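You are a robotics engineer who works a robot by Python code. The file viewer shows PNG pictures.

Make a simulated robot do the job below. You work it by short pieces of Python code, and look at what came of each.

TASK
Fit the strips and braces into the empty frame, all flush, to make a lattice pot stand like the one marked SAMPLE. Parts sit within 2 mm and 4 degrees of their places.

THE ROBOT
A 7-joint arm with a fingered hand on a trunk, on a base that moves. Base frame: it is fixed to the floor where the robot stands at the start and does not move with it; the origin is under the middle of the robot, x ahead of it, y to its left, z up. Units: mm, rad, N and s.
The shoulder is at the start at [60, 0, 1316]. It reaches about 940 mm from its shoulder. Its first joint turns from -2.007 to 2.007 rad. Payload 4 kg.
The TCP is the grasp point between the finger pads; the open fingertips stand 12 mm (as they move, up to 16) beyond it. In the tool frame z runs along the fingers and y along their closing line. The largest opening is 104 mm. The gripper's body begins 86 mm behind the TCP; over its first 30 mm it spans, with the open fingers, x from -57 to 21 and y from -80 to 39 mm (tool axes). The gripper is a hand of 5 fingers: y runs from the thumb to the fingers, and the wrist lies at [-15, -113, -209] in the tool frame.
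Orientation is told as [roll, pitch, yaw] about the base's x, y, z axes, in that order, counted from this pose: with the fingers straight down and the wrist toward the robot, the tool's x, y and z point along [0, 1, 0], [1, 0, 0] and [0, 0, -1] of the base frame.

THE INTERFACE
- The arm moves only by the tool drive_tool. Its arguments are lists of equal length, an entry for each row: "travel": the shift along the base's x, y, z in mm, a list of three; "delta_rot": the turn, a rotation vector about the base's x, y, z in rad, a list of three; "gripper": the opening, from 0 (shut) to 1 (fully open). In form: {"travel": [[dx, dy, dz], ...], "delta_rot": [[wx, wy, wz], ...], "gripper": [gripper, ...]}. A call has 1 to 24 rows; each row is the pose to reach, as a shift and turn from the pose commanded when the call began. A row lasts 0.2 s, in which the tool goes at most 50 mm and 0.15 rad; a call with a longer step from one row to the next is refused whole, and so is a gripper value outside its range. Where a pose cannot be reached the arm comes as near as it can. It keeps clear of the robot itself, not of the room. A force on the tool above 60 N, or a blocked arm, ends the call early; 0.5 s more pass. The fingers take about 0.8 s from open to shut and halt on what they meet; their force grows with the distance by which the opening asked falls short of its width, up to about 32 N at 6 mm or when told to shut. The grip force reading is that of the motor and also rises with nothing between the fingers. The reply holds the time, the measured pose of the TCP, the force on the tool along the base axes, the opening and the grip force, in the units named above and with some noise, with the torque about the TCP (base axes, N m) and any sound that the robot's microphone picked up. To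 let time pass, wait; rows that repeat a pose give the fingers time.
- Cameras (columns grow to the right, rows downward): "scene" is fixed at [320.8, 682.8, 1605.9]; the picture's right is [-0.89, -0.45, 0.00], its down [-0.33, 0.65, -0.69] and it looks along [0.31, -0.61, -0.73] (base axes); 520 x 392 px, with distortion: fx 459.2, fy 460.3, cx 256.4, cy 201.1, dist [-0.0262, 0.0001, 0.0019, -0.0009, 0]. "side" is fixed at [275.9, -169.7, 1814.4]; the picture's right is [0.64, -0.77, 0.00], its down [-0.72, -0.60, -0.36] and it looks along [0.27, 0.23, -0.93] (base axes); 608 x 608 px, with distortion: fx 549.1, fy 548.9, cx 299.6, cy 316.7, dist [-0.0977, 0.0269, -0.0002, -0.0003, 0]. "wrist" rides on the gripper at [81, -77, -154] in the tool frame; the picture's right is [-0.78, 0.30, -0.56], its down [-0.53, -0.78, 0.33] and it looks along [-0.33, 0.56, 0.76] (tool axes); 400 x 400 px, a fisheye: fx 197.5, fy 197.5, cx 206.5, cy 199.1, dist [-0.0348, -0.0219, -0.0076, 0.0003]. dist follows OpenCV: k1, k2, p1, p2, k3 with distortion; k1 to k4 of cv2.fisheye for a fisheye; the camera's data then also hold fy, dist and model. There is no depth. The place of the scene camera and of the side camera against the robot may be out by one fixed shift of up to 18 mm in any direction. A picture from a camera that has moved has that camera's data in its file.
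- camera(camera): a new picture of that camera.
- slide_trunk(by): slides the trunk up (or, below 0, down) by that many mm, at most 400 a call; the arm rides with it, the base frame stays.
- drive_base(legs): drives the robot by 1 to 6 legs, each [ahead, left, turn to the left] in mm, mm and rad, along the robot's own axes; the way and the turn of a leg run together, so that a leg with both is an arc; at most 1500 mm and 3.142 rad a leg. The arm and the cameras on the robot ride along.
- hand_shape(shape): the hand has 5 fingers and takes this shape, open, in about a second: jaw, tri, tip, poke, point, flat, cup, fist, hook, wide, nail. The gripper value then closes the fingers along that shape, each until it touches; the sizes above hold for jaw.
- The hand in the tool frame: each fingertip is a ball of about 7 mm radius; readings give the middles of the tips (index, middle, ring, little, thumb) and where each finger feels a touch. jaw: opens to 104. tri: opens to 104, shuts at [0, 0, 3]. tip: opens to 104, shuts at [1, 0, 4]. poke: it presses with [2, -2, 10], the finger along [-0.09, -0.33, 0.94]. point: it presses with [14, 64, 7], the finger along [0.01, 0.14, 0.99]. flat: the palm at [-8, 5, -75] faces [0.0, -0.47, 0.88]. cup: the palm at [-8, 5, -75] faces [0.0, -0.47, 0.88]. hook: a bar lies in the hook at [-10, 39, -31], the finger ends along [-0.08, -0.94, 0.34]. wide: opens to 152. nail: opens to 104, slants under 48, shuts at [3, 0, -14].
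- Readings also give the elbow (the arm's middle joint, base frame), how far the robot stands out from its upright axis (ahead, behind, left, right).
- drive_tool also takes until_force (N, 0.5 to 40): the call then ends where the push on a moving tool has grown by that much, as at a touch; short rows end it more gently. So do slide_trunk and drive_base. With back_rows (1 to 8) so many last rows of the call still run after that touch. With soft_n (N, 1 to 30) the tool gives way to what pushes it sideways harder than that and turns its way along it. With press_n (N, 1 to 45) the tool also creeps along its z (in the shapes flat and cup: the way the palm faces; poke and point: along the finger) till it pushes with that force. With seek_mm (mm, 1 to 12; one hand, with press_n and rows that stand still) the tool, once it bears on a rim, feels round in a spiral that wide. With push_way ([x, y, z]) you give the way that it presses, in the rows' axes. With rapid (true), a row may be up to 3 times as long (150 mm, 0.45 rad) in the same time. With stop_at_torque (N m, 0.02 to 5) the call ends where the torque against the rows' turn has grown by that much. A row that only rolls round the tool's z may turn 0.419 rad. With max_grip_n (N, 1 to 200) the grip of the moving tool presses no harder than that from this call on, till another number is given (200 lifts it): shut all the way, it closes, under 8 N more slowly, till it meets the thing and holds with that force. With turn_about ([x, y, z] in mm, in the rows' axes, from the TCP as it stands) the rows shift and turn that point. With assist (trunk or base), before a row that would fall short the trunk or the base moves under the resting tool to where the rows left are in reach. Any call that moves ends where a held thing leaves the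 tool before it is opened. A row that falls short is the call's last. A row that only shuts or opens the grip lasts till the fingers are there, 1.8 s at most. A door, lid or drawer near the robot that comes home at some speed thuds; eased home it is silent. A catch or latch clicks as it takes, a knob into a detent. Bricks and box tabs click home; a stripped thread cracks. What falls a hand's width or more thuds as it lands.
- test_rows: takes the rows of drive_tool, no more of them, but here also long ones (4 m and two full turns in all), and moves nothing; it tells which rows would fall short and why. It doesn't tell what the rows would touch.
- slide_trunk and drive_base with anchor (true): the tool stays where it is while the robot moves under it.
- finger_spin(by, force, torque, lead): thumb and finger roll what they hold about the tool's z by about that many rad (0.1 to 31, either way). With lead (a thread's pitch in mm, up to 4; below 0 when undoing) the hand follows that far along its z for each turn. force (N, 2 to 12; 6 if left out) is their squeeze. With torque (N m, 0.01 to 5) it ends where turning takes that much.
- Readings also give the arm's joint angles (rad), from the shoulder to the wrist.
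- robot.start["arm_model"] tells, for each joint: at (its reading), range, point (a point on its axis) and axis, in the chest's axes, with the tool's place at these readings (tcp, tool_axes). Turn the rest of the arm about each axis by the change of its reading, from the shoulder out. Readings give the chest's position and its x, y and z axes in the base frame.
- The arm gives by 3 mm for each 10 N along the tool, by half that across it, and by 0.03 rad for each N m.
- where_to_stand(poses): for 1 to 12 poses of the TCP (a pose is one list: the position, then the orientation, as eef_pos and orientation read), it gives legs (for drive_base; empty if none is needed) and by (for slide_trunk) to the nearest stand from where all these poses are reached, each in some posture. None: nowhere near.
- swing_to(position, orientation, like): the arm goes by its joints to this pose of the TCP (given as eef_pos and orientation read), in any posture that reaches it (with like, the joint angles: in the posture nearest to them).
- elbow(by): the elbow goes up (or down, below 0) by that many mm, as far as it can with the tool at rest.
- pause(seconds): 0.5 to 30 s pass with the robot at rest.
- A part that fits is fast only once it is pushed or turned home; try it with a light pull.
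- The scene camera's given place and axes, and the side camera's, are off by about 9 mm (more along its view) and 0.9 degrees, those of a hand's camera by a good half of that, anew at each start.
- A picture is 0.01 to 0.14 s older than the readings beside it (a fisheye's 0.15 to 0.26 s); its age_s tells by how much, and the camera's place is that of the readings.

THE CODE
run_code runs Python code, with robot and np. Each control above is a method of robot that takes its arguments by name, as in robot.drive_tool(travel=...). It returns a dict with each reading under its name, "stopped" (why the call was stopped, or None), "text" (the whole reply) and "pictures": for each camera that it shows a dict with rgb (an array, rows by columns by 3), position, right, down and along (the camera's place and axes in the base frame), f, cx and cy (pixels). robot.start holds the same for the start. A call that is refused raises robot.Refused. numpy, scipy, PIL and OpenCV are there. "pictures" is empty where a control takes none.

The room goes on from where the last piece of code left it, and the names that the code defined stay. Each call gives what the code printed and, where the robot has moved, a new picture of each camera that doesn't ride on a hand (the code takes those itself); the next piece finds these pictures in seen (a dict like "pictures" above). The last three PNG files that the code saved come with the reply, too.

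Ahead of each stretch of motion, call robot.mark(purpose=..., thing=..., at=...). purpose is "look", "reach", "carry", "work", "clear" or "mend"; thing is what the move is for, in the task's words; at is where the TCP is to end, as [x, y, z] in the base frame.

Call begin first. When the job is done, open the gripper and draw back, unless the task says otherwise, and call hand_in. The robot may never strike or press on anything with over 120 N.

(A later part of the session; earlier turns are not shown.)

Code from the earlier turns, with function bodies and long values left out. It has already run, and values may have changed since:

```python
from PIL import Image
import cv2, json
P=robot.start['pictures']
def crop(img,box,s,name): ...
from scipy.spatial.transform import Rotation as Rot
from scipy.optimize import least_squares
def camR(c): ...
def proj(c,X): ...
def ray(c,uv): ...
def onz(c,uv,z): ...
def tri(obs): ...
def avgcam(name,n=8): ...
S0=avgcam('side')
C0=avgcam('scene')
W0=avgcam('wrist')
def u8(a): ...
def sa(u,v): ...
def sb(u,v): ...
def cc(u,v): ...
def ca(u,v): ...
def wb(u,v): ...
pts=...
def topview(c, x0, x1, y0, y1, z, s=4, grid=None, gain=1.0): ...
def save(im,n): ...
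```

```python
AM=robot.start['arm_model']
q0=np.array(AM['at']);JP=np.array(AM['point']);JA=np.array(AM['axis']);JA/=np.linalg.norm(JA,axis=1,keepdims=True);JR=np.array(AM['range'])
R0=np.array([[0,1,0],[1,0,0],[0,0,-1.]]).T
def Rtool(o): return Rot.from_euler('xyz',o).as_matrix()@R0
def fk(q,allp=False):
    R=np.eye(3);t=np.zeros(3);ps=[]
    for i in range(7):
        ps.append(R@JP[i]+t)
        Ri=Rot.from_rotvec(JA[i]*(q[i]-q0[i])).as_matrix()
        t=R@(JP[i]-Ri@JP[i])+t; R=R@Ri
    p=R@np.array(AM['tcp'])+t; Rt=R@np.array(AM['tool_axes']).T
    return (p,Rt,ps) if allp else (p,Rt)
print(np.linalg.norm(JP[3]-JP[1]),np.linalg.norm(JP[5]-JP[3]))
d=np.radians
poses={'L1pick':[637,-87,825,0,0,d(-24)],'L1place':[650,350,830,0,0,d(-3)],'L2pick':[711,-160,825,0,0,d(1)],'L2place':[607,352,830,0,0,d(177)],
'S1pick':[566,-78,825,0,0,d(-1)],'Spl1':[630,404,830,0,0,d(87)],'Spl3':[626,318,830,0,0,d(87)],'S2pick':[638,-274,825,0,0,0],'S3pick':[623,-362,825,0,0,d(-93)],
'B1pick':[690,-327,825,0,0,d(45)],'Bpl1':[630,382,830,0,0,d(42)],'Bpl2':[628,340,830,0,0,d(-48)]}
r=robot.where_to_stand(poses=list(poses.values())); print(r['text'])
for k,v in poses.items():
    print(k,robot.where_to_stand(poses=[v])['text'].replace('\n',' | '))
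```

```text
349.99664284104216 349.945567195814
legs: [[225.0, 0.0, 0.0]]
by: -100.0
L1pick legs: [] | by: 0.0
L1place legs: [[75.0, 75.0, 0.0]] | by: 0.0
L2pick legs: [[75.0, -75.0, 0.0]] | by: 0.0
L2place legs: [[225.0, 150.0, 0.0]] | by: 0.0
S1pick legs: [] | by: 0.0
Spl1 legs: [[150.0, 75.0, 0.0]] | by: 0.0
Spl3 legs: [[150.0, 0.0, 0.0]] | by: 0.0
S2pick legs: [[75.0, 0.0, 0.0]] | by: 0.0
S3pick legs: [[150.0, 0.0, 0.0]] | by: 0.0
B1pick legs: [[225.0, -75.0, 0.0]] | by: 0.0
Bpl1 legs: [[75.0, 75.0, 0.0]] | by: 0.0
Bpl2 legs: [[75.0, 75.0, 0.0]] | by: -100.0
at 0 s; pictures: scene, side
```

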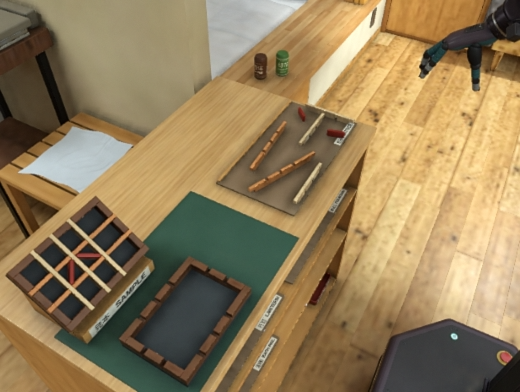

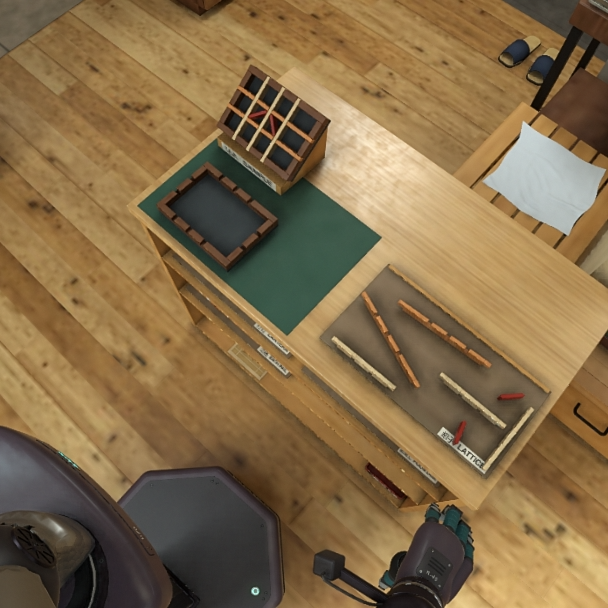

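```python
print('bench foot',onz(S0,[(195,322),(400,509)],0))
print('bench top',onz(S0,[(128,206),(476,509)],810), onz(C0,[(375,127),(205,392)],810))
for z in (200,250,300): print('base',z,onz(S0,[(146,471),(222,467),(279,514),(285,596)],z)[:,:2].ravel(), onz(C0,[(390,336),(447,319),(519,349)],z)[:,:2].ravel())
def ik(p,Rt,qs,chest,w=0.02,qref=None):
    qref=qs if qref is None else qref
    def f(q):
        pp,RR=fk(q)
        return np.r_[(pp+chest-p),300*Rot.from_matrix(RR@Rt.T).as_rotvec(),w*(q-qref)]
    s=least_squares(f,np.clip(qs,JR[:,0]+1e-3,JR[:,1]-1e-3),bounds=(JR[:,0],JR[:,1]))
    return s.x,np.linalg.norm(s.fun[:6])
for ch in ([180,0,1250],[200,50,1250],[200,0,1214],[200,50,1314]):
    print('chest',ch)
    for k,v in poses.items():
        q=q0.copy(); p0=fk(q0)[0]+ch
        for t in np.linspace(0,1,9)[1:]:
            q,e=ik(p0+(np.array(v[:3])-p0)*t,Rtool([0,0,v[5]*t]),q,np.array(ch))
        ps=fk(q,True)[2]
        print('  ',k,q,round(e,1),'wristdist',round(np.linalg.norm(ps[5]-ps[1])),'elbow',(ps[3]+ch).round())
```

```text
bench foot [[ 554.86  546.82    0.  ]
 [ 512.62 -385.67    0.  ]]
bench top [[ 528.74  524.15  810.  ]
 [ 491.94 -394.03  810.  ]] [[ 491.86 -396.3   810.  ]
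 [ 536.19  452.76  810.  ]]
base 200 [  99.99  260.24  251.5   100.73  258.93 -108.78  107.05 -260.13] [ 250.01 -156.35   92.43 -305.04 -141.73 -300.75]
base 250 [ 105.43  246.93  252.26   92.35  259.46 -110.66  112.27 -257.33] [ 252.53 -126.51  100.55 -269.91 -125.28 -265.77]
base 300 [ 110.88  233.61  253.01   83.98  259.98 -112.55  117.5  -254.53] [ 255.04  -96.66  108.68 -234.78 -108.83 -230.8 ]
chest [180, 0, 1250]
   L1pick [ 1.31  1.9   1.01  2.05  0.32 -1.19 -1.57] 0.0 wristdist 364 elbow [ 324. -320. 1138.]
   L1place [ 0.02  2.03  1.4   1.56  0.47 -1.5  -1.39] 0.0 wristdist 498 elbow [ 553.   -4. 1096.]
   L2pick [ 1.25  1.64  0.96  1.73  0.71 -0.51 -2.09] 0.0 wristdist 455 elbow [ 349. -330. 1227.]
   L2place [-0.47  1.52  0.41  0.85 -0.04  1.32 -2.47] 0.0 wristdist 637 elbow [ 552.  158. 1268.]
   S1pick [ 1.61  1.87  0.87  2.2   0.27 -0.88 -2.  ] 0.0 wristdist 317 elbow [ 225. -333. 1146.]
   Spl1 [-0.37  1.32  0.37  1.4   1.02  0.25 -2.09] 0.0 wristdist 536 elbow [ 556.  123. 1336.]
   Spl3 [-0.09  1.32  0.49  1.58  0.95  0.18 -2.26] 0.0 wristdist 492 elbow [ 577.   32. 1338.]
   S2pick [ 1.46  1.5   0.81  1.71  0.88 -0.22 -2.3 ] 0.0 wristdist 461 elbow [ 278. -346. 1276.]
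   S3pick [ 1.35  1.74  1.1   1.55  0.77 -1.39 -1.03] 0.0 wristdist 499 elbow [ 314. -336. 1191.]
   B1pick [ 0.96  1.43  0.24  1.05  0.55  0.84 -2.11] 0.0 wristdist 606 elbow [ 438. -282. 1301.]
   Bpl1 [ 0.13  1.92  1.27  1.63  0.59 -0.94 -2.  ] 0.0 wristdist 481 elbow [ 566.  -42. 1131.]
   Bpl2 [-0.22  2.1   1.6   1.32  0.59 -1.94 -0.81] 0.0 wristdist 553 elbow [ 535.   66. 1074.]
chest [200, 50, 1250]
   L1pick [ 1.48  1.86  0.98  2.06  0.32 -1.07 -1.66] 0.0 wristdist 360 elbow [ 290. -283. 1152.]
   L1place [ 0.19  2.09  1.35  1.73  0.38 -1.55 -1.41] 0.0 wristdist 453 elbow [ 559.   -6. 1078.]
   L2pick [ 1.33  1.58  0.91  1.7   0.79 -0.38 -2.18] 0.0 wristdist 462 elbow [ 344. -288. 1248.]
   L2place [-0.36  1.43  0.42  1.11 -0.08  1.18 -2.49] 0.0 wristdist 595 elbow [ 584.  172. 1300.]
   S1pick [ 1.76  1.8   0.86  2.18  0.34 -0.72 -2.12] 0.0 wristdist 323 elbow [ 195. -284. 1172.]
   Spl1 [-0.16  1.33  0.52  1.57  1.01  0.13 -2.27] 0.0 wristdist 496 elbow [ 595.  106. 1334.]
   Spl3 [ 0.09  1.33  0.57  1.72  0.92  0.12 -2.39] 0.0 wristdist 457 elbow [ 598.   20. 1335.]
   S2pick [ 1.41  1.39  0.64  1.62  1.    0.   -2.33] 0.0 wristdist 482 elbow [ 314. -289. 1314.]
   S3pick [ 1.43  1.71  1.08  1.5   0.79 -1.29 -1.11] 0.0 wristdist 512 elbow [ 310. -292. 1201.]
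   B1pick [ 1.01  1.48  0.21  0.9   0.52  0.97 -2.11] 0.0 wristdist 630 elbow [ 444. -245. 1282.]
   Bpl1 [ 0.3   1.95  1.22  1.79  0.52 -0.98 -2.01] 0.0 wristdist 438 elbow [ 570.  -45. 1121.]
   Bpl2 [-0.05  2.16  1.55  1.53  0.53 -2.01 -0.8 ] 0.0 wristdist 506 elbow [ 549.   65. 1055.]
chest [200, 0, 1214]
   L1pick [ 1.34  1.8   1.03  2.17  0.38 -1.23 -1.54] 0.0 wristdist 327 elbow [ 337. -331. 1134.]
   L1place [ 0.01  1.96  1.4   1.66  0.54 -1.58 -1.34] 0.0 wristdist 472 elbow [ 584.   -3. 1083.]
   L2pick [ 1.3   1.54  0.98  1.85  0.74 -0.53 -2.07] 0.0 wristdist 423 elbow [ 352. -336. 1225.]
   L2place [-0.44  1.4   0.45  1.02 -0.05  1.27 -2.42] 0.0 wristdist 611 elbow [ 572.  148. 1273.]
   S1pick [ 1.65  1.78  0.89  2.32  0.31 -0.91 -1.98] 0.0 wristdist 279 elbow [ 231. -340. 1141.]
   Spl1 [-0.03  1.46  0.9   1.57  1.57 -0.26 -3.  ] 14.0 wristdist 496 elbow [ 607.   13. 1253.]
   Spl3 [-0.07  1.22  0.53  1.7   1.    0.15 -2.28] 0.0 wristdist 461 elbow [ 587.   24. 1336.]
   S2pick [ 1.51  1.38  0.81  1.81  0.92 -0.2  -2.3 ] 0.0 wristdist 432 elbow [ 281. -342. 1280.]
   S3pick [ 1.41  1.64  1.09  1.67  0.84 -1.4  -1.01] 0.0 wristdist 469 elbow [ 316. -343. 1191.]
   B1pick [ 1.01  1.31  0.25  1.18  0.54  0.83 -2.12] 0.0 wristdist 582 elbow [ 440. -285. 1303.]
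   Bpl1 [ 0.13  1.85  1.28  1.74  0.63 -1.02 -1.95] 0.0 wristdist 453 elbow [ 593.  -44. 1119.]
   Bpl2 [-0.21  2.    1.54  1.42  0.75 -1.99 -0.72] 0.0 wristdist 530 elbow [ 571.   67. 1070.]
chest [200, 50, 1314]
   L1pick [ 1.53  2.04  0.93  1.92  0.18 -1.01 -1.73] 0.0 wristdist 402 elbow [ 272. -261. 1156.]
   L1place [ 0.21  2.28  1.36  1.61  0.2  -1.46 -1.48] 0.0 wristdist 486 elbow [ 520.   -5. 1087.]
   L2pick [ 1.33  1.76  0.9   1.57  0.68 -0.37 -2.22] 0.0 wristdist 495 elbow [ 342. -283. 1248.]
   L2place [-0.4   1.58  0.37  0.96 -0.05  1.17 -2.55] 0.0 wristdist 620 elbow [ 581.  188. 1310.]
   S1pick [ 0.3   1.46 -0.26  2.03  2.69  1.06 -3.  ] 0.0 wristdist 368 elbow [ 592.  -51. 1353.]
   Spl1 [-0.14  1.52  0.56  1.44  0.94  0.09 -2.33] 0.0 wristdist 526 elbow [ 606.   99. 1331.]
   Spl3 [ 0.11  1.52  0.59  1.59  0.86  0.08 -2.45] 0.0 wristdist 490 elbow [ 607.   13. 1331.]
   S2pick [ 1.43  1.59  0.66  1.49  0.92 -0.03 -2.39] 0.0 wristdist 514 elbow [ 309. -295. 1309.]
   S3pick [ 1.42  1.89  1.09  1.37  0.64 -1.25 -1.14] 0.0 wristdist 542 elbow [ 310. -278. 1205.]
   B1pick [ 0.99  1.66  0.2   0.72  0.53  0.98 -2.13] 0.0 wristdist 655 elbow [ 450. -241. 1284.]
   Bpl1 [ 0.32  2.13  1.2   1.66  0.39 -0.91 -2.08] 0.0 wristdist 472 elbow [ 541.  -43. 1129.]
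   Bpl2 [-0.06  2.34  1.62  1.4   0.31 -1.92 -0.89] 0.0 wristdist 536 elbow [ 509.   67. 1070.]
at 0 s; pictures: none, as the robot has not moved
```

```python
VIEWS={}
def state(n=1):
    return robot.camera(camera='wrist')
def snap(name,cams=('wrist',),n=8):
    out={}
    for cn in cams:
        ims=[];pos=[];Rs=[];tp=[];to=[];ft=[];qs=[]
        for i in range(n):
            r=robot.camera(camera=cn); c=r['pictures'][cn]; ims.append(c['rgb'].astype(np.float32)); pos.append(c['position']);Rs.append(camR(c))
            if 'eef_pos' in r: tp.append(r['eef_pos']);to.append(Rtool(r['orientation']));ft.append(r['fingertips']);qs.append(r['joint angles'])
        c=dict(c); c['rgb']=np.mean(ims,0); c['ims']=ims; c['position']=np.mean(pos,0)
        U,_,Vt=np.linalg.svd(np.mean(Rs,0)); R=U@Vt; c['right'],c['down'],c['along']=R
        c['pstd']=np.std(pos,0)
        if tp:
            c['tcp']=np.mean(tp,0); U,_,Vt=np.linalg.svd(np.mean(to,0)); c['Rt']=U@Vt; c['tips']=np.mean(ft,0); c['q']=np.mean(qs,0); c['tstd']=np.std(tp,0)
        out[cn]=c
    VIEWS[name]=out
    return out
v=snap('start',('wrist',),16); print({k:x for k,x in v['wrist'].items() if k not in('rgb','ims')})
print([round(float(np.abs(i-v['wrist']['rgb']).mean()),2) for i in v['wrist']['ims']])
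print([round(float(i.mean()),1) for i in v['wrist']['ims']])
robot.mark(purpose='reach',thing='long strip',at=[544,-274,954])
r=robot.drive_base(legs=[[190,20,0]]); print(r['text'])
snap('base',('wrist',),16)
r=robot.slide_trunk(by=-80); print(r['text'])
v=snap('trunk',('wrist','side','scene'),16)
crop(u8(v['wrist']['rgb']),(0,0,400,400),3,'a.png')
```

```text
{'position': array([ 275.5, -215.2, 1188. ]), 'right': array([ 0.3 , -0.78,  0.56]), 'down': array([-0.78, -0.53, -0.33]), 'along': array([ 0.55, -0.33, -0.76]), 'f': 197.5, 'cx': 206.5, 'cy': 199.1, 'fy': 197.5, 'dist': array([-0.03, -0.02, -0.01,  0.  ]), 'model': 'fisheye', 'age_s': 0.217, 'pstd': array([0., 0., 0.])}
[9.79, 0.73, 1.75, 0.57, 6.83, 1.83, 3.55, 0.57, 1.63, 4.63, 3.14, 1.72, 4.03, 6.21, 0.62, 4.4]
[92.7, 83.4, 81.3, 82.8, 76.2, 81.2, 86.4, 82.9, 84.5, 87.5, 86.0, 84.6, 79.0, 76.8, 83.2, 78.6]
time_s: 2.0
eef_pos: [544.9, -277.9, 1035.1]
orientation: [0.002, 0.001, -0.006]
wrist_force: [0.0, 0.7, 0.0]
ft_torque: [-0.01, -0.01, 0.03]
gripper_width: 103.4
grip_force: 0.0
shape: jaw
fingertips: [[6.3, 58.2, 2.8], [-11.3, 59.3, 3.9], [-28.2, 58.8, -0.5], [-42.7, 57.9, -19.1], [0.2, -59.2, 2.2]]
joint angles: [1.581, 0.876, 0.628, 2.046, 1.054, 0.148, -2.241]
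elbow: [248.5, -249.8, 1537.9]
trunk travel left (down, up): [-896.0, 94.0]
robot x, y, heading: [189.0, 20.1, -0.01]
stands out: [430.0, 276.0, 276.0, 366.0]
chest position: [194.9, 18.2, 1317.2]
chest axes: [[1.0, -0.0061, -0.0008], [0.0061, 1.0, 0.0008], [0.0008, -0.0008, 1.0]]
time_s: 3.4
eef_pos: [545.2, -278.5, 955.5]
orientation: [0.002, 0.0, -0.006]
wrist_force: [0.2, -0.7, 0.0]
ft_torque: [0.01, 0.03, 0.05]
gripper_width: 103.4
grip_force: 0.1
shape: jaw
fingertips: [[6.3, 58.2, 2.8], [-11.3, 59.3, 3.9], [-28.2, 58.8, -0.5], [-42.7, 57.9, -19.1], [0.2, -59.2, 2.2]]
joint angles: [1.581, 0.874, 0.628, 2.047, 1.059, 0.148, -2.246]
elbow: [254.1, -248.9, 1460.2]
trunk travel left (down, up): [-816.0, 174.0]
robot x, y, heading: [189.2, 20.2, -0.01]
stands out: [429.0, 276.0, 276.0, 365.0]
chest position: [194.3, 18.7, 1236.3]
chest axes: [[1.0, -0.0062, -0.0006], [0.0062, 1.0, 0.0007], [0.0006, -0.0007, 1.0]]
at 3 s; pictures: scene, side, a.png
```

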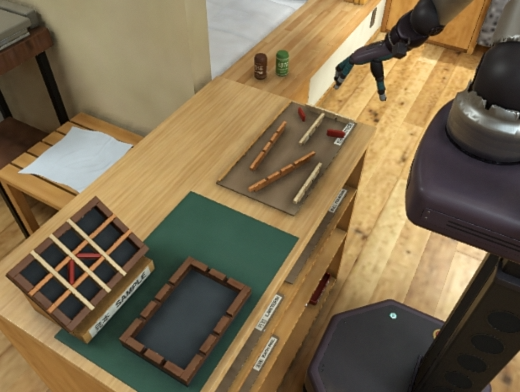

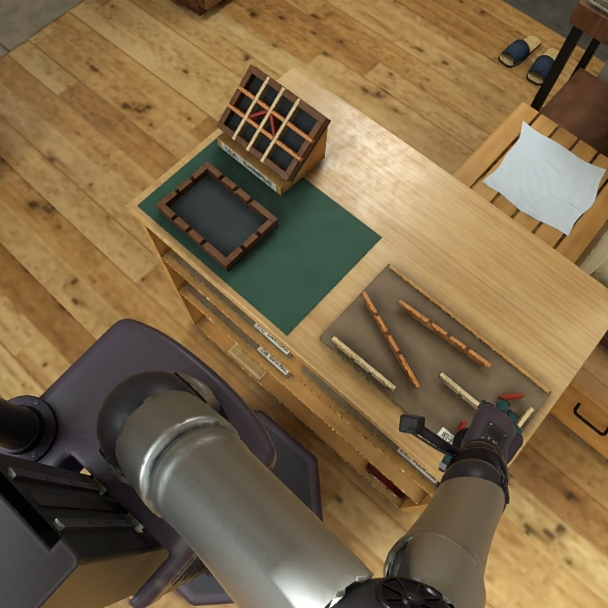

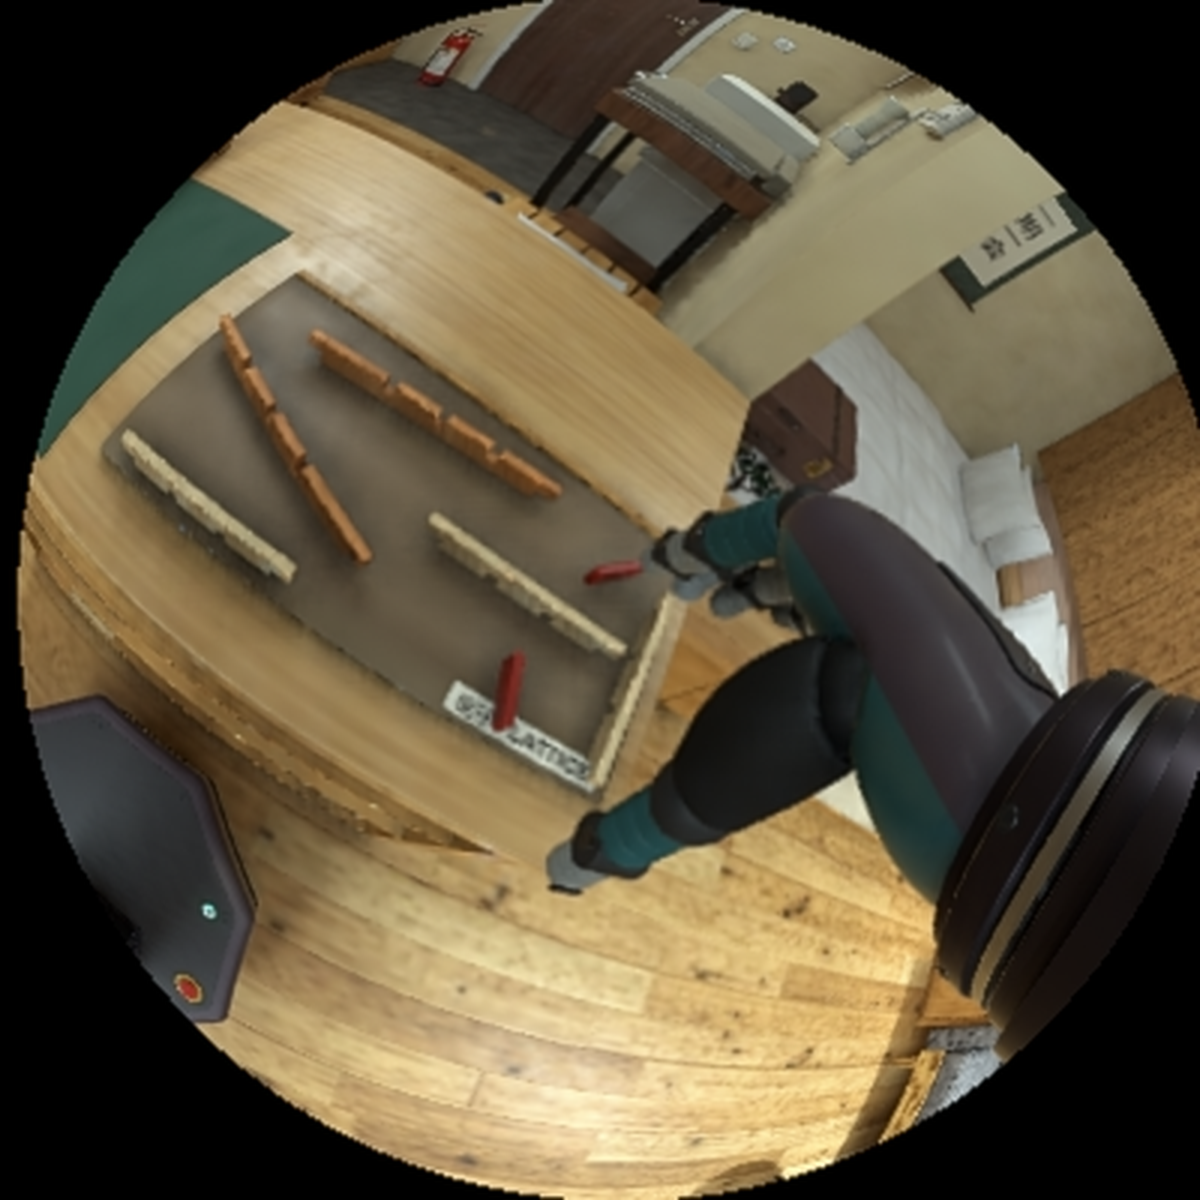

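```python
np.set_printoptions(precision=3,suppress=True,linewidth=160)
for nm,tp,o in [('start',[353.7,-294.2,1034.3],[0,0,0]),('base',[544.9,-277.9,1035.1],[.002,.001,-.006]),('trunk',[545.2,-278.5,955.5],[.002,0,-.006])]:
    c=VIEWS[nm]['wrist']; Rt=Rtool(o); print(nm,c['position'],c['pstd'],Rt.T@(c['position']-tp),(camR(c)@Rt).ravel())
rr=robot.camera(camera='wrist'); print(rr.keys(), rr['text'])
c=VIEWS['trunk']['wrist']
crop(u8(c['rgb']*1.3),(30,95,200,215),7,'a.png')
crop(u8(c['rgb']*1.3),(130,160,250,305),8,'b.png')
crop(u8(VIEWS['base']['wrist']['rgb']*1.3),(50,110,220,260),7,'c.png')
```

```text
start [ 275.5 -215.2 1188. ] [0. 0. 0.] [  79.   -78.2 -153.7] [-0.776  0.297 -0.556 -0.534 -0.778  0.331 -0.334  0.554  0.762]
base [ 469.3 -197.5 1187.9] [0. 0. 0.] [  80.25   -76.234 -152.564] [-0.775  0.296 -0.558 -0.535 -0.777  0.331 -0.335  0.555  0.761]
trunk [ 468.8 -197.7 1109.5] [0. 0. 0.] [  80.648  -76.883 -153.839] [-0.775  0.297 -0.558 -0.536 -0.777  0.331 -0.336  0.556  0.761]
dict_keys(['stopped', 'text', 'taken', 'pictures']) taken
at 3 s; pictures: a.png, b.png, c.png
```

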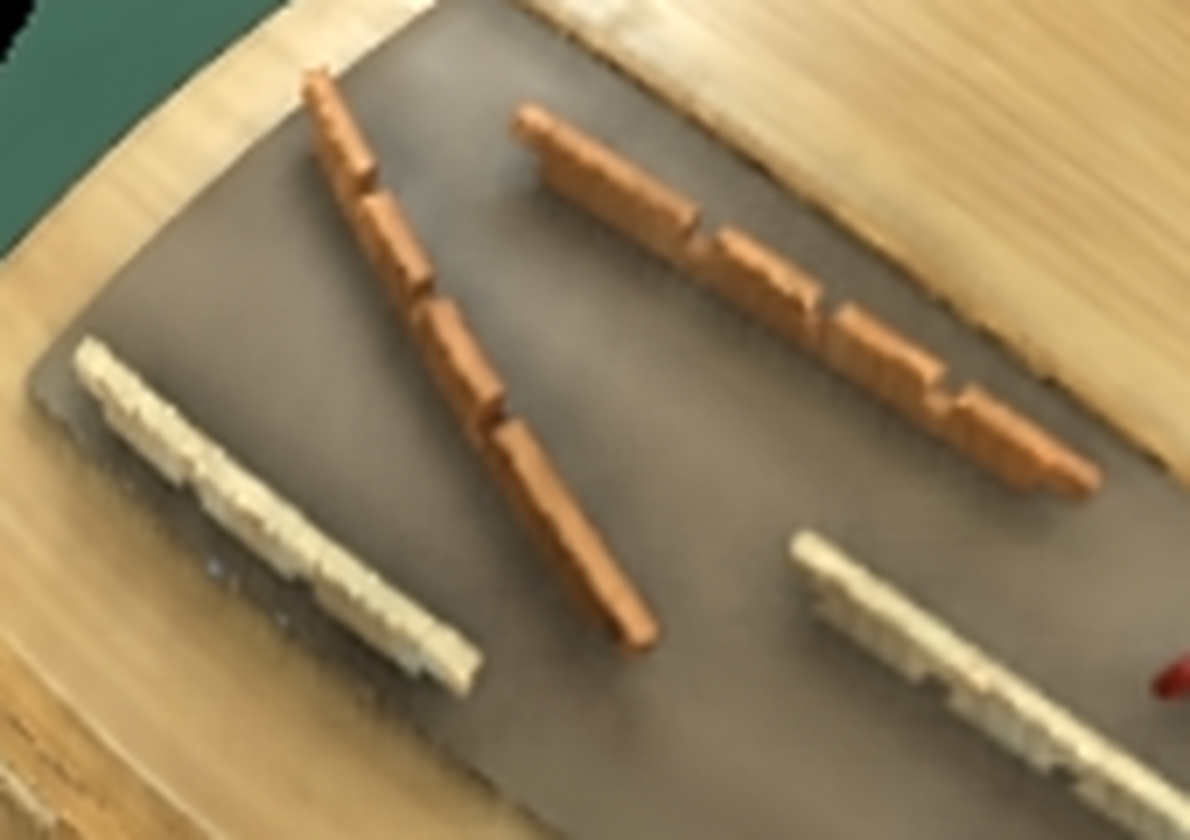

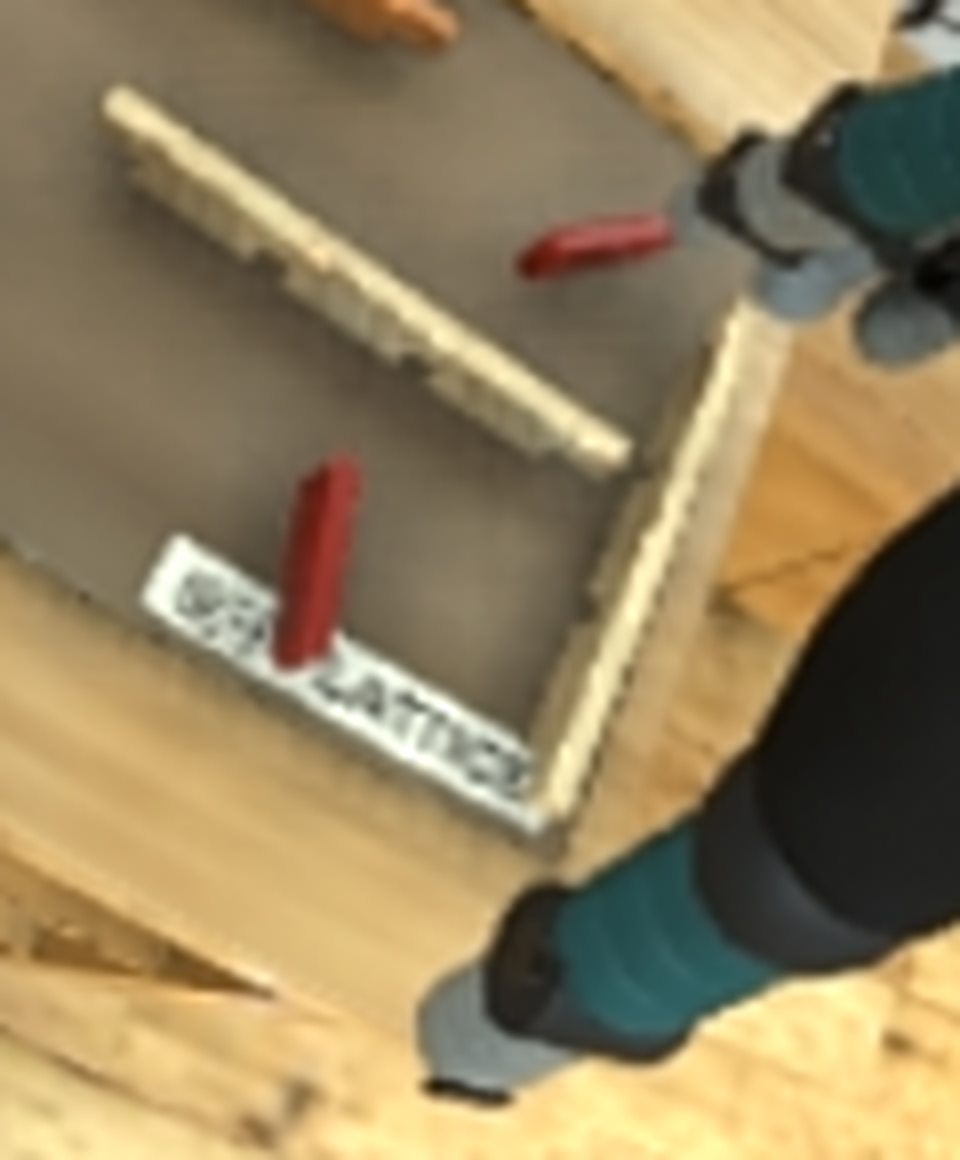

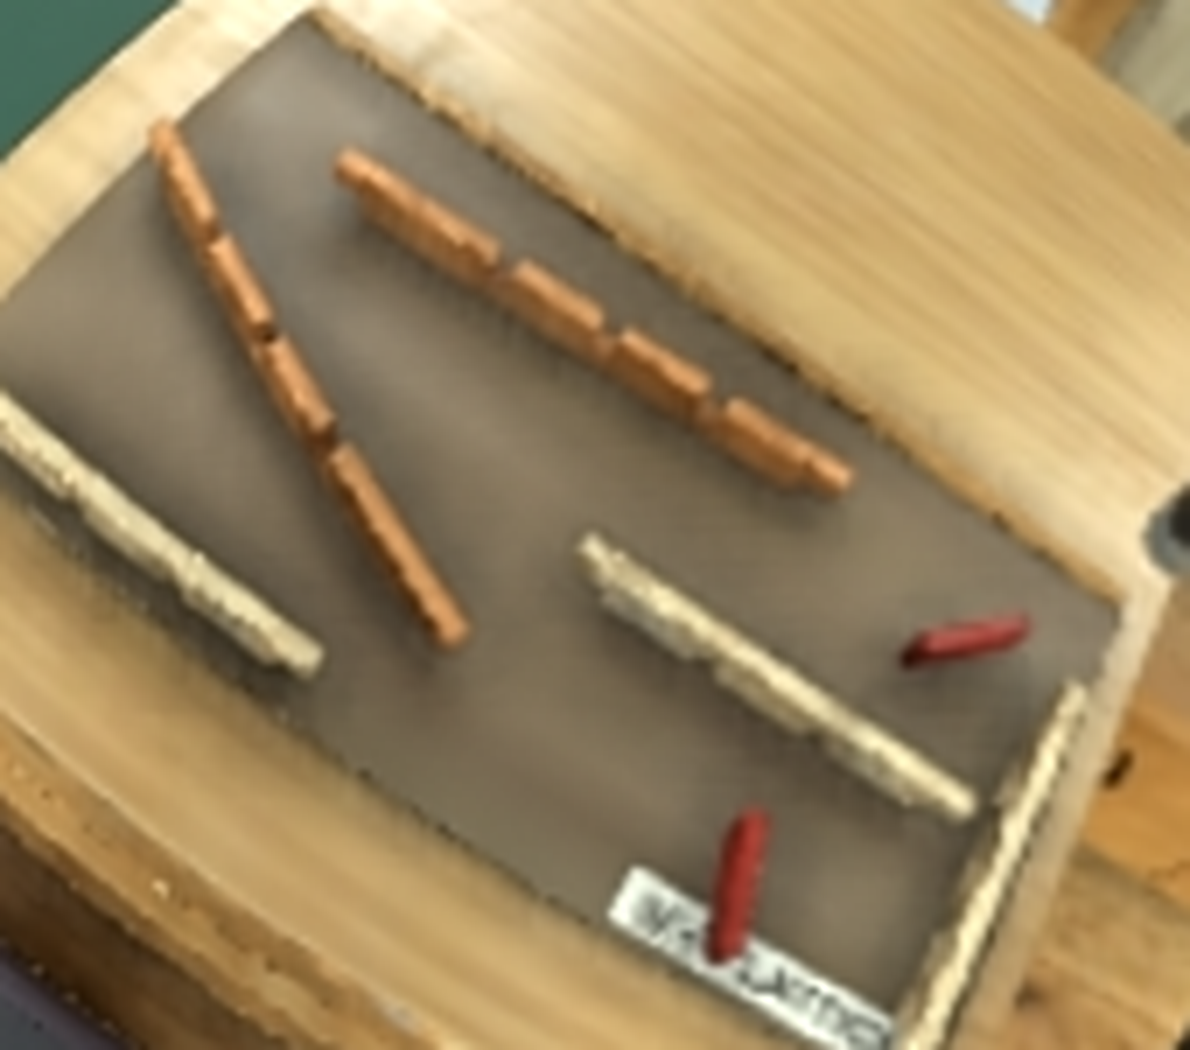

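```python
import time
MP=np.array([80.6,-76.9,-153.6])
c=VIEWS['start']['wrist']
MR=np.mean([camR(VIEWS[n]['wrist'])@Rtool(o) for n,o in [('start',[0,0,0]),('base',[.002,.001,-.006]),('trunk',[.002,0,-.006])]],0); U,_,Vt=np.linalg.svd(MR); MR=U@Vt
def toolpose(c):
    Rt=camR(c).T@MR; return c['position']-Rt@MP,Rt
def corr(c,e):
    # e: rotvec(3, mrad, camera axes) , shift (3, mm; tool axes for wrist, base axes for fixed)
    d=dict(c); R=Rot.from_rotvec(np.array(e[:3])/1000).as_matrix()@camR(c)
    d['right'],d['down'],d['along']=R
    d['position']=c['position']+(toolpose(c)[1]@e[3:6] if c['model']=='fisheye' else np.array(e[3:6]))
    return d
ta=lambda u,v:(30+u/7-.5,95+v/7-.5)
tb=lambda u,v:(130+u/8-.5,160+v/8-.5)
tc=lambda u,v:(50+u/7-.5,110+v/7-.5)
w0=lambda u,v:(70+u/7-.5,70+v/7-.5)
CAM={'side':S0,'scene':C0,'start':VIEWS['start']['wrist'],'base':VIEWS['base']['wrist'],'trunk':VIEWS['trunk']['wrist']}
OB={}
for k,(a,b,w) in pts.items():
    OB[k]={'side':a,'scene':b}
    if w: OB[k]['start']=w
OB['tray_fl'].update(start=w0(420,70),base=tc(315,8),trunk=wb(300,272))
OB['tray_nl'].update(start=w0(92,298),trunk=ta(27,392))
OB['tray_fr'].update(start=w0(1072,565),base=tc(1122,603))
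OB['tray_nr'].update(start=w0(915,905),trunk=tb(552,862))
OB['mat_farright'].update(trunk=wb(292,234))
OB['L1a'].update(start=w0(315,130),base=tc(162,130),trunk=ta(316,80))
OB['L1b'].update(start=w0(565,478),base=tc(455,632),trunk=ta(645,638))
OB['L2a'].update(start=w0(463,166),base=tc(345,160),trunk=ta(523,112))
OB['L2b'].update(start=w0(857,424),base=tc(847,477),trunk=ta(1095,476))
OB['S2a']={'side':sb(591,557),'scene':ca(667,370),'start':w0(662,439),'base':tc(588,543),'trunk':ta(800,540)}
OB['S2b']={'side':sb(880,792),'scene':ca(828,168),'start':w0(960,657),'base':tc(968,802),'trunk':tb(626,448)}
OB['S1a']={'side':sb(105,396),'scene':ca(628,775),'start':w0(158,278),'trunk':ta(87,346)}
OB['S1b']={'side':sb(382,620),'scene':ca(808,513),'start':w0(455,478),'base':tc(317,657),'trunk':ta(473,668)}
OB['lab']={'side':sb(598,796),'scene':ca(903,375),'start':w0(693,675),'base':tc(635,868),'trunk':tb(178,533)}
OB['lab2']={'side':sb(572,826),'scene':ca(942,390),'start':w0(667,712),'base':tc(607,915),'trunk':tb(140,600)}
keys=list(OB)
X0=np.array([tri([(CAM[c],uv) for c,uv in OB[k].items()])[0] for k in keys])
def camsfor(e): return {n:corr(c,e[0:6] if n=='side' else e[6:12] if n=='scene' else e[12:18]) for n,c in CAM.items()}
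def res(x):
    e=x[:18];X=x[18:].reshape(-1,3);cs=camsfor(e);r=[]
    for k,P_ in zip(keys,X):
        for cn,uv in OB[k].items(): r+=list((proj(cs[cn],P_)[0]-uv)/0.6)
    r+=list(e[0:3]/9)+list(e[3:6]/10)+list(e[6:9]/9)+list(e[9:12]/10)+list(e[12:15]/5)+list(e[15:18]/3)
    z=dict(zip(keys,X[:,2]))
    for g in (['fr_farleft','fr_farright','fr_nearright','fr_nearleft'],['L1a','L1b','L2a','L2b','S2a','S2b','S1a','S1b'],['tray_fl','tray_nl','tray_fr','tray_nr','mat_farright','mat_nearright','lab','lab2']):
        zz=np.array([z[k] for k in g]); r+=list((zz-zz.mean())/1.5)
    return np.array(r)
s=least_squares(res,np.r_[np.zeros(18),X0.ravel()],loss='soft_l1')
E=s.x[:18];print(E.reshape(3,6),s.cost)
for k,P_ in zip(keys,s.x[18:].reshape(-1,3)): print(k,P_.round(1))
PT=dict(zip(keys,s.x[18:].reshape(-1,3)))
```

```text
[[ -2.973  -1.069   3.873   2.931  -0.105  -1.83 ]
 [  4.556   8.927  10.656   2.462  24.727 -12.729]
 [  5.57   -3.59   -1.275  -0.888  -0.458  -0.919]] 29.289770661354858
fr_farleft [728.7 477.  804.6]
fr_farright [717.6 258.9 803.4]
fr_nearright [567.5 266.8 803.3]
fr_nearleft [575.7 483.6 804.1]
mat_farright [840.7  71.2 773.5]
mat_nearright [544.1  82.  774.2]
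tray_fl [799.9  20.4 775.8]
tray_nl [578.8  27.4 774.9]
tray_fr [ 783.1 -392.   774.7]
tray_nr [ 564.1 -383.8  774.9]
L1a [703.7  16.4 796.6]
L1b [ 617.4 -180.6  798. ]
L2a [734.7 -50.3 798. ]
L2b [ 742.6 -265.1  797.5]
smp_tl [923.  509.9 921.4]
smp_tr [911.6 289.  922.2]
smp_br [792.4 297.  830.1]
smp_bl [804.3 514.5 830.2]
S2a [ 666.4 -201.2  796.7]
S2b [ 661.5 -353.2  797.3]
S1a [589.5   3.2 797.5]
S1b [ 586.3 -148.6  797.7]
lab [ 591.3 -265.1  775.4]
lab2 [ 573.4 -263.9  774.8]
at 3 s; pictures: none, as the robot has not moved
```

```python
lib=r'''
import numpy as np, cv2
from scipy.ndimage import map_coordinates, gaussian_filter
def rect(x0,x1,y0,y1): return np.array([[x0,y0],[x1,y0],[x1,y1],[x0,y1]],float)
# object frame: u (x) along the long way, v (y) across, z = 0 at the top face
def m_long(D):
    L=D['LL']/2;w=D['w']/2;H=D['H'];s=D['ws']/2;t=D['tl'];hn=D['hn'];ht=D['ht'];n=[D['n1']-k*D['p'] for k in (2,1,0)]
    cuts=[-L+t]+[a for c in n for a in (c-s,c+s)]+[L-t]
    B=[(rect(-L+t,L-t,-w,w),-H,-hn),(rect(-L,-L+t,-w,w),-ht,0),(rect(L-t,L,-w,w),-ht,0)]
    for i in range(4): B.append((rect(cuts[2*i],cuts[2*i+1],-w,w),-hn,0))
    return B
def m_short(D):
    L=D['LS']/2;w=D['w']/2;H=D['H'];s=D['ws']/2;t=D['tl'];hn=D['hs'];ht=D['ht'];n=[-D['p']/2,D['p']/2]
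    cuts=[-L+t]+[a for c in n for a in (c-s,c+s)]+[L-t]
    B=[(rect(-L+t,L-t,-w,w),-hn,0),(rect(-L,-L+t,-w,w),-ht,0),(rect(L-t,L,-w,w),-ht,0)]
    for i in range(3): B.append((rect(cuts[2*i],cuts[2*i+1],-w,w),-H,-hn))
    return B
def m_brace(D):
    L=D['LB']/2;w=D['wb']/2;k=D['kb']
    return [(np.array([[-L,0],[-L+k,-w],[L-k,-w],[L,0],[L-k,w],[-L+k,w]]),-D['HB'],0)]
def m_frame(D):
    a=D['FL']/2;b=D['FS']/2;r=D['r'];H=D['HF'];s=D['wf']/2;h=D['hf'];n=[D['n1']-k*D['p'] for k in (2,1,0)];m=[-D['p']/2,D['p']/2]
    B=[(rect(-a,a,-b,b),-D['HT'],-H)]
    cu=[-a]+[x for c in n for x in (c-s,c+s)]+[a]; cv=[-b+r]+[x for c in m for x in (c-s,c+s)]+[b-r]
    for y0,y1 in ((-b,-b+r),(b-r,b)):
        B.append((rect(-a,a,y0,y1),-H,-h))
        for i in range(4): B.append((rect(cu[2*i],cu[2*i+1],y0,y1),-h,0))
    for x0,x1 in ((-a,-a+r),(a-r,a)):
        B.append((rect(x0,x1,-b+r,b-r),-H,-h))
        for i in range(3): B.append((rect(x0,x1,cv[2*i],cv[2*i+1]),-h,0))
    return B
MODEL={'L':m_long,'S':m_short,'B':m_brace,'F':m_frame}
def planes(pr):
    P,z0,z1=pr; e=np.roll(P,-1,0)-P; n=np.stack([e[:,1],-e[:,0]],1); n/=np.linalg.norm(n,axis=1,keepdims=True)
    N=np.vstack([np.c_[n,np.zeros(len(n))],[0,0,1],[0,0,-1]]); d=np.r_[(n*P).sum(1),z1,-z0]; return N,d
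def inside(B,X):
    o=np.zeros(len(X),bool)
    for pr in B:
        N,d=planes(pr); o|=((X@N.T-d)<=1e-6).all(1)
    return o
def blocked(B,X,C):
    o=np.zeros(len(X),bool); Dv=C-X
    for pr in B:
        N,d=planes(pr); num=d-X@N.T; den=Dv@N.T
        with np.errstate(all='ignore'): t=num/den
        t1=np.where(den>1e-12,t,np.inf).min(1); t0=np.where(den<-1e-12,t,-np.inf).max(1)
        par=((np.abs(den)<=1e-12)&(num<0)).any(1)
        o|=(np.maximum(t0,0)<np.minimum(t1,1))&~par
    return o
def edges(B,normals=True):
    A=[];Z=[];N1=[];N2=[];K=[]
    for pr in B:
        P,z0,z1=pr;n=len(P)
        Q=np.roll(P,-1,0); top=np.c_[P,np.full(n,z1)];bot=np.c_[P,np.full(n,z0)]
        A+=[top,bot,top];Z+=[np.roll(top,-1,0),np.roll(bot,-1,0),bot]
        if normals:
            N,_=planes(pr);s=N[:n]
            N1+=[s,s,s];N2+=[np.tile([0,0,1.],(n,1)),np.tile([0,0,-1.],(n,1)),np.roll(s,1,0)];K+=[0]*n+[1]*n+[2]*n
    if not normals: return np.vstack(A),np.vstack(Z)
    return np.vstack(A),np.vstack(Z),np.vstack(N1),np.vstack(N2),np.array(K)
def samples(B,step=2.5,margin=1.2):
    A,Z,N1,N2,K=edges(B); idx=[];ts=[]
    for i in range(len(A)):
        l=np.linalg.norm(Z[i]-A[i]); n=max(1,int((l-2*margin)/step)+1)
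        t=np.linspace(margin,l-margin,n)/l if n>1 else np.array([.5])
        idx+=[i]*n; ts+=list(t)
    idx=np.array(idx);ts=np.array(ts);X=A[idx]+(Z-A)[idx]*ts[:,None];e=.15
    ok=~(inside(B,X+e*N1[idx]-e*N2[idx])|inside(B,X-e*N1[idx]+e*N2[idx])|inside(B,X+e*N1[idx]+e*N2[idx]))
    idx=idx[ok];ts=ts[ok]
    return idx,ts,N1[idx],N2[idx],K[idx]
def spts(B,idx,ts):
    A,Z=edges(B,False); T=(Z-A)[idx]; return A[idx]+T*ts[:,None],T/np.linalg.norm(T,axis=1,keepdims=True)
def findedge(img,uv,nr,rng,thr=4.0):
    s=np.arange(-rng-1,rng+1.001,.125); tg=np.stack([-nr[:,1],nr[:,0]],1); prof=0
    for k in (-.8,0,.8):
        Pp=uv[:,None,:]+s[None,:,None]*nr[:,None,:]+k*tg[:,None,:]
        prof=prof+cv2.remap(img,Pp[...,0].astype(np.float32),Pp[...,1].astype(np.float32),cv2.INTER_CUBIC)/3
    g=(prof[:,8:]-prof[:,:-8]); sc=s[4:-4]; m=np.sqrt((g**2).mean(2)); sg=np.sign(g.mean(2))
    from scipy.ndimage import gaussian_filter1d
    m=gaussian_filter1d(m,1.5,axis=1,mode='nearest')
    pk=np.zeros_like(m,bool); pk[:,1:-1]=(m[:,1:-1]>m[:,:-2])&(m[:,1:-1]>=m[:,2:]); pk&=(np.abs(sc)<=rng)
    sco=np.where(pk,m*np.exp(-.5*(sc/(rng*.6))**2),0); j=np.clip(sco.argmax(1),1,len(sc)-2); i=np.arange(len(j))
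    a,b,c=m[i,j-1],m[i,j],m[i,j+1]; off=sc[j]+.125*np.clip(.5*(a-c)/np.minimum(a-2*b+c,-1e-9),-1,1)
    return off,np.where(sco[i,j]>0,b,0),sg[i,j]
'''
open('lib.py','w').write(lib); exec(lib)
D=dict(LL=217.,LS=153.,w=8.,H=22.,ws=9.,tl=15.,hn=11.,hs=11.,ht=8.,n1=55.5,p=44.5,LB=51.,wb=7.,kb=3.5,HB=22.,FL=217.,FS=151.,r=14.,HF=22.,HT=26.,wf=9.,hf=8.)
CS=camsfor(E)
def ends(a,b): m=(a+b)/2; return [m[0],m[1],np.arctan2(a[1]-b[1],a[0]-b[0])]
OBJ={'L1':ends(PT['L1a'],PT['L1b']),'L2':ends(PT['L2b'],PT['L2a']),'S1':ends(PT['S1a'],PT['S1b']),'S2':ends(PT['S2a'],PT['S2b']),
 'S3':ends(*onz(CS['side'],[sb(997,712),sb(787,985)],797)),'B1':ends(*onz(CS['side'],[sb(965,652),sb(850,659)],797)),'B2':ends(*onz(CS['side'],[sb(697,768),sb(658,876)],797)),
 'F':ends((PT['fr_farleft']+PT['fr_nearleft'])/2,(PT['fr_farright']+PT['fr_nearright'])/2)}
OBJ={k:np.array([v[0],v[1],803. if k=='F' else 797.,0,0,v[2]]) for k,v in OBJ.items()}
for k,v in OBJ.items(): print(k,v[:3],np.degrees(v[5]))
def pose_Rt(p): return Rot.from_euler('xyz',p[3:6]).as_matrix(),np.array(p[:3])
def visible(k,X,N1,N2,objs,D,c):
    R,t=pose_Rt(objs[k]); Xw=(X+.1*(N1+N2))@R.T+t; ok=np.ones(len(X),bool)
    for k2,p2 in objs.items():
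        R2,t2=pose_Rt(p2); ok&=~blocked(MODEL[k2[0]](D),(Xw-t2)@R2,(c['position']-t2)@R2)
    return ok
def overlay(c,objs,D,box,s,gain=1.3,only=None,step=.8):
    im=Image.fromarray(u8(c['rgb']*gain)).crop(box); im=np.array(im.resize((int(im.width*s),int(im.height*s)),Image.BICUBIC))
    for k,p in objs.items():
        if only and k not in only: continue
        B=MODEL[k[0]](D); idx,ts,N1,N2,K=samples(B,step,.2); X,T=spts(B,idx,ts); ok=visible(k,X,N1,N2,objs,D,c); R,t=pose_Rt(p)
        uv=(proj(c,X[ok]@R.T+t)+.5-np.array(box[:2]))*s-.5
        for u,v in uv:
            if 0<=u<im.shape[1]-1 and 0<=v<im.shape[0]-1: im[int(round(v)),int(round(u))]=(0,255,255)
    return im
save(overlay(CS['trunk'],OBJ,D,(30,95,240,275),6),'a.png')
save(overlay(CS['scene'],OBJ,D,(110,245,260,392),8),'b.png')
```

```text
L1 [660.547 -82.055 797.   ] 66.35732881400416
L2 [ 738.655 -157.684  797.   ] -87.89483114198245
S1 [587.891 -72.659 797.   ] 88.81049473596559
S2 [ 663.95  -277.163  797.   ] 88.15750062935852
S3 [ 646.494 -371.075  797.   ] -2.6783196813318084
B1 [ 718.087 -331.38   797.   ] -46.996854485283755
B2 [ 596.77  -294.712  797.   ] 15.280961440252236
F [647.366 371.595 803.   ] 87.47253100702311
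at 3 s; pictures: a.png, b.png
```

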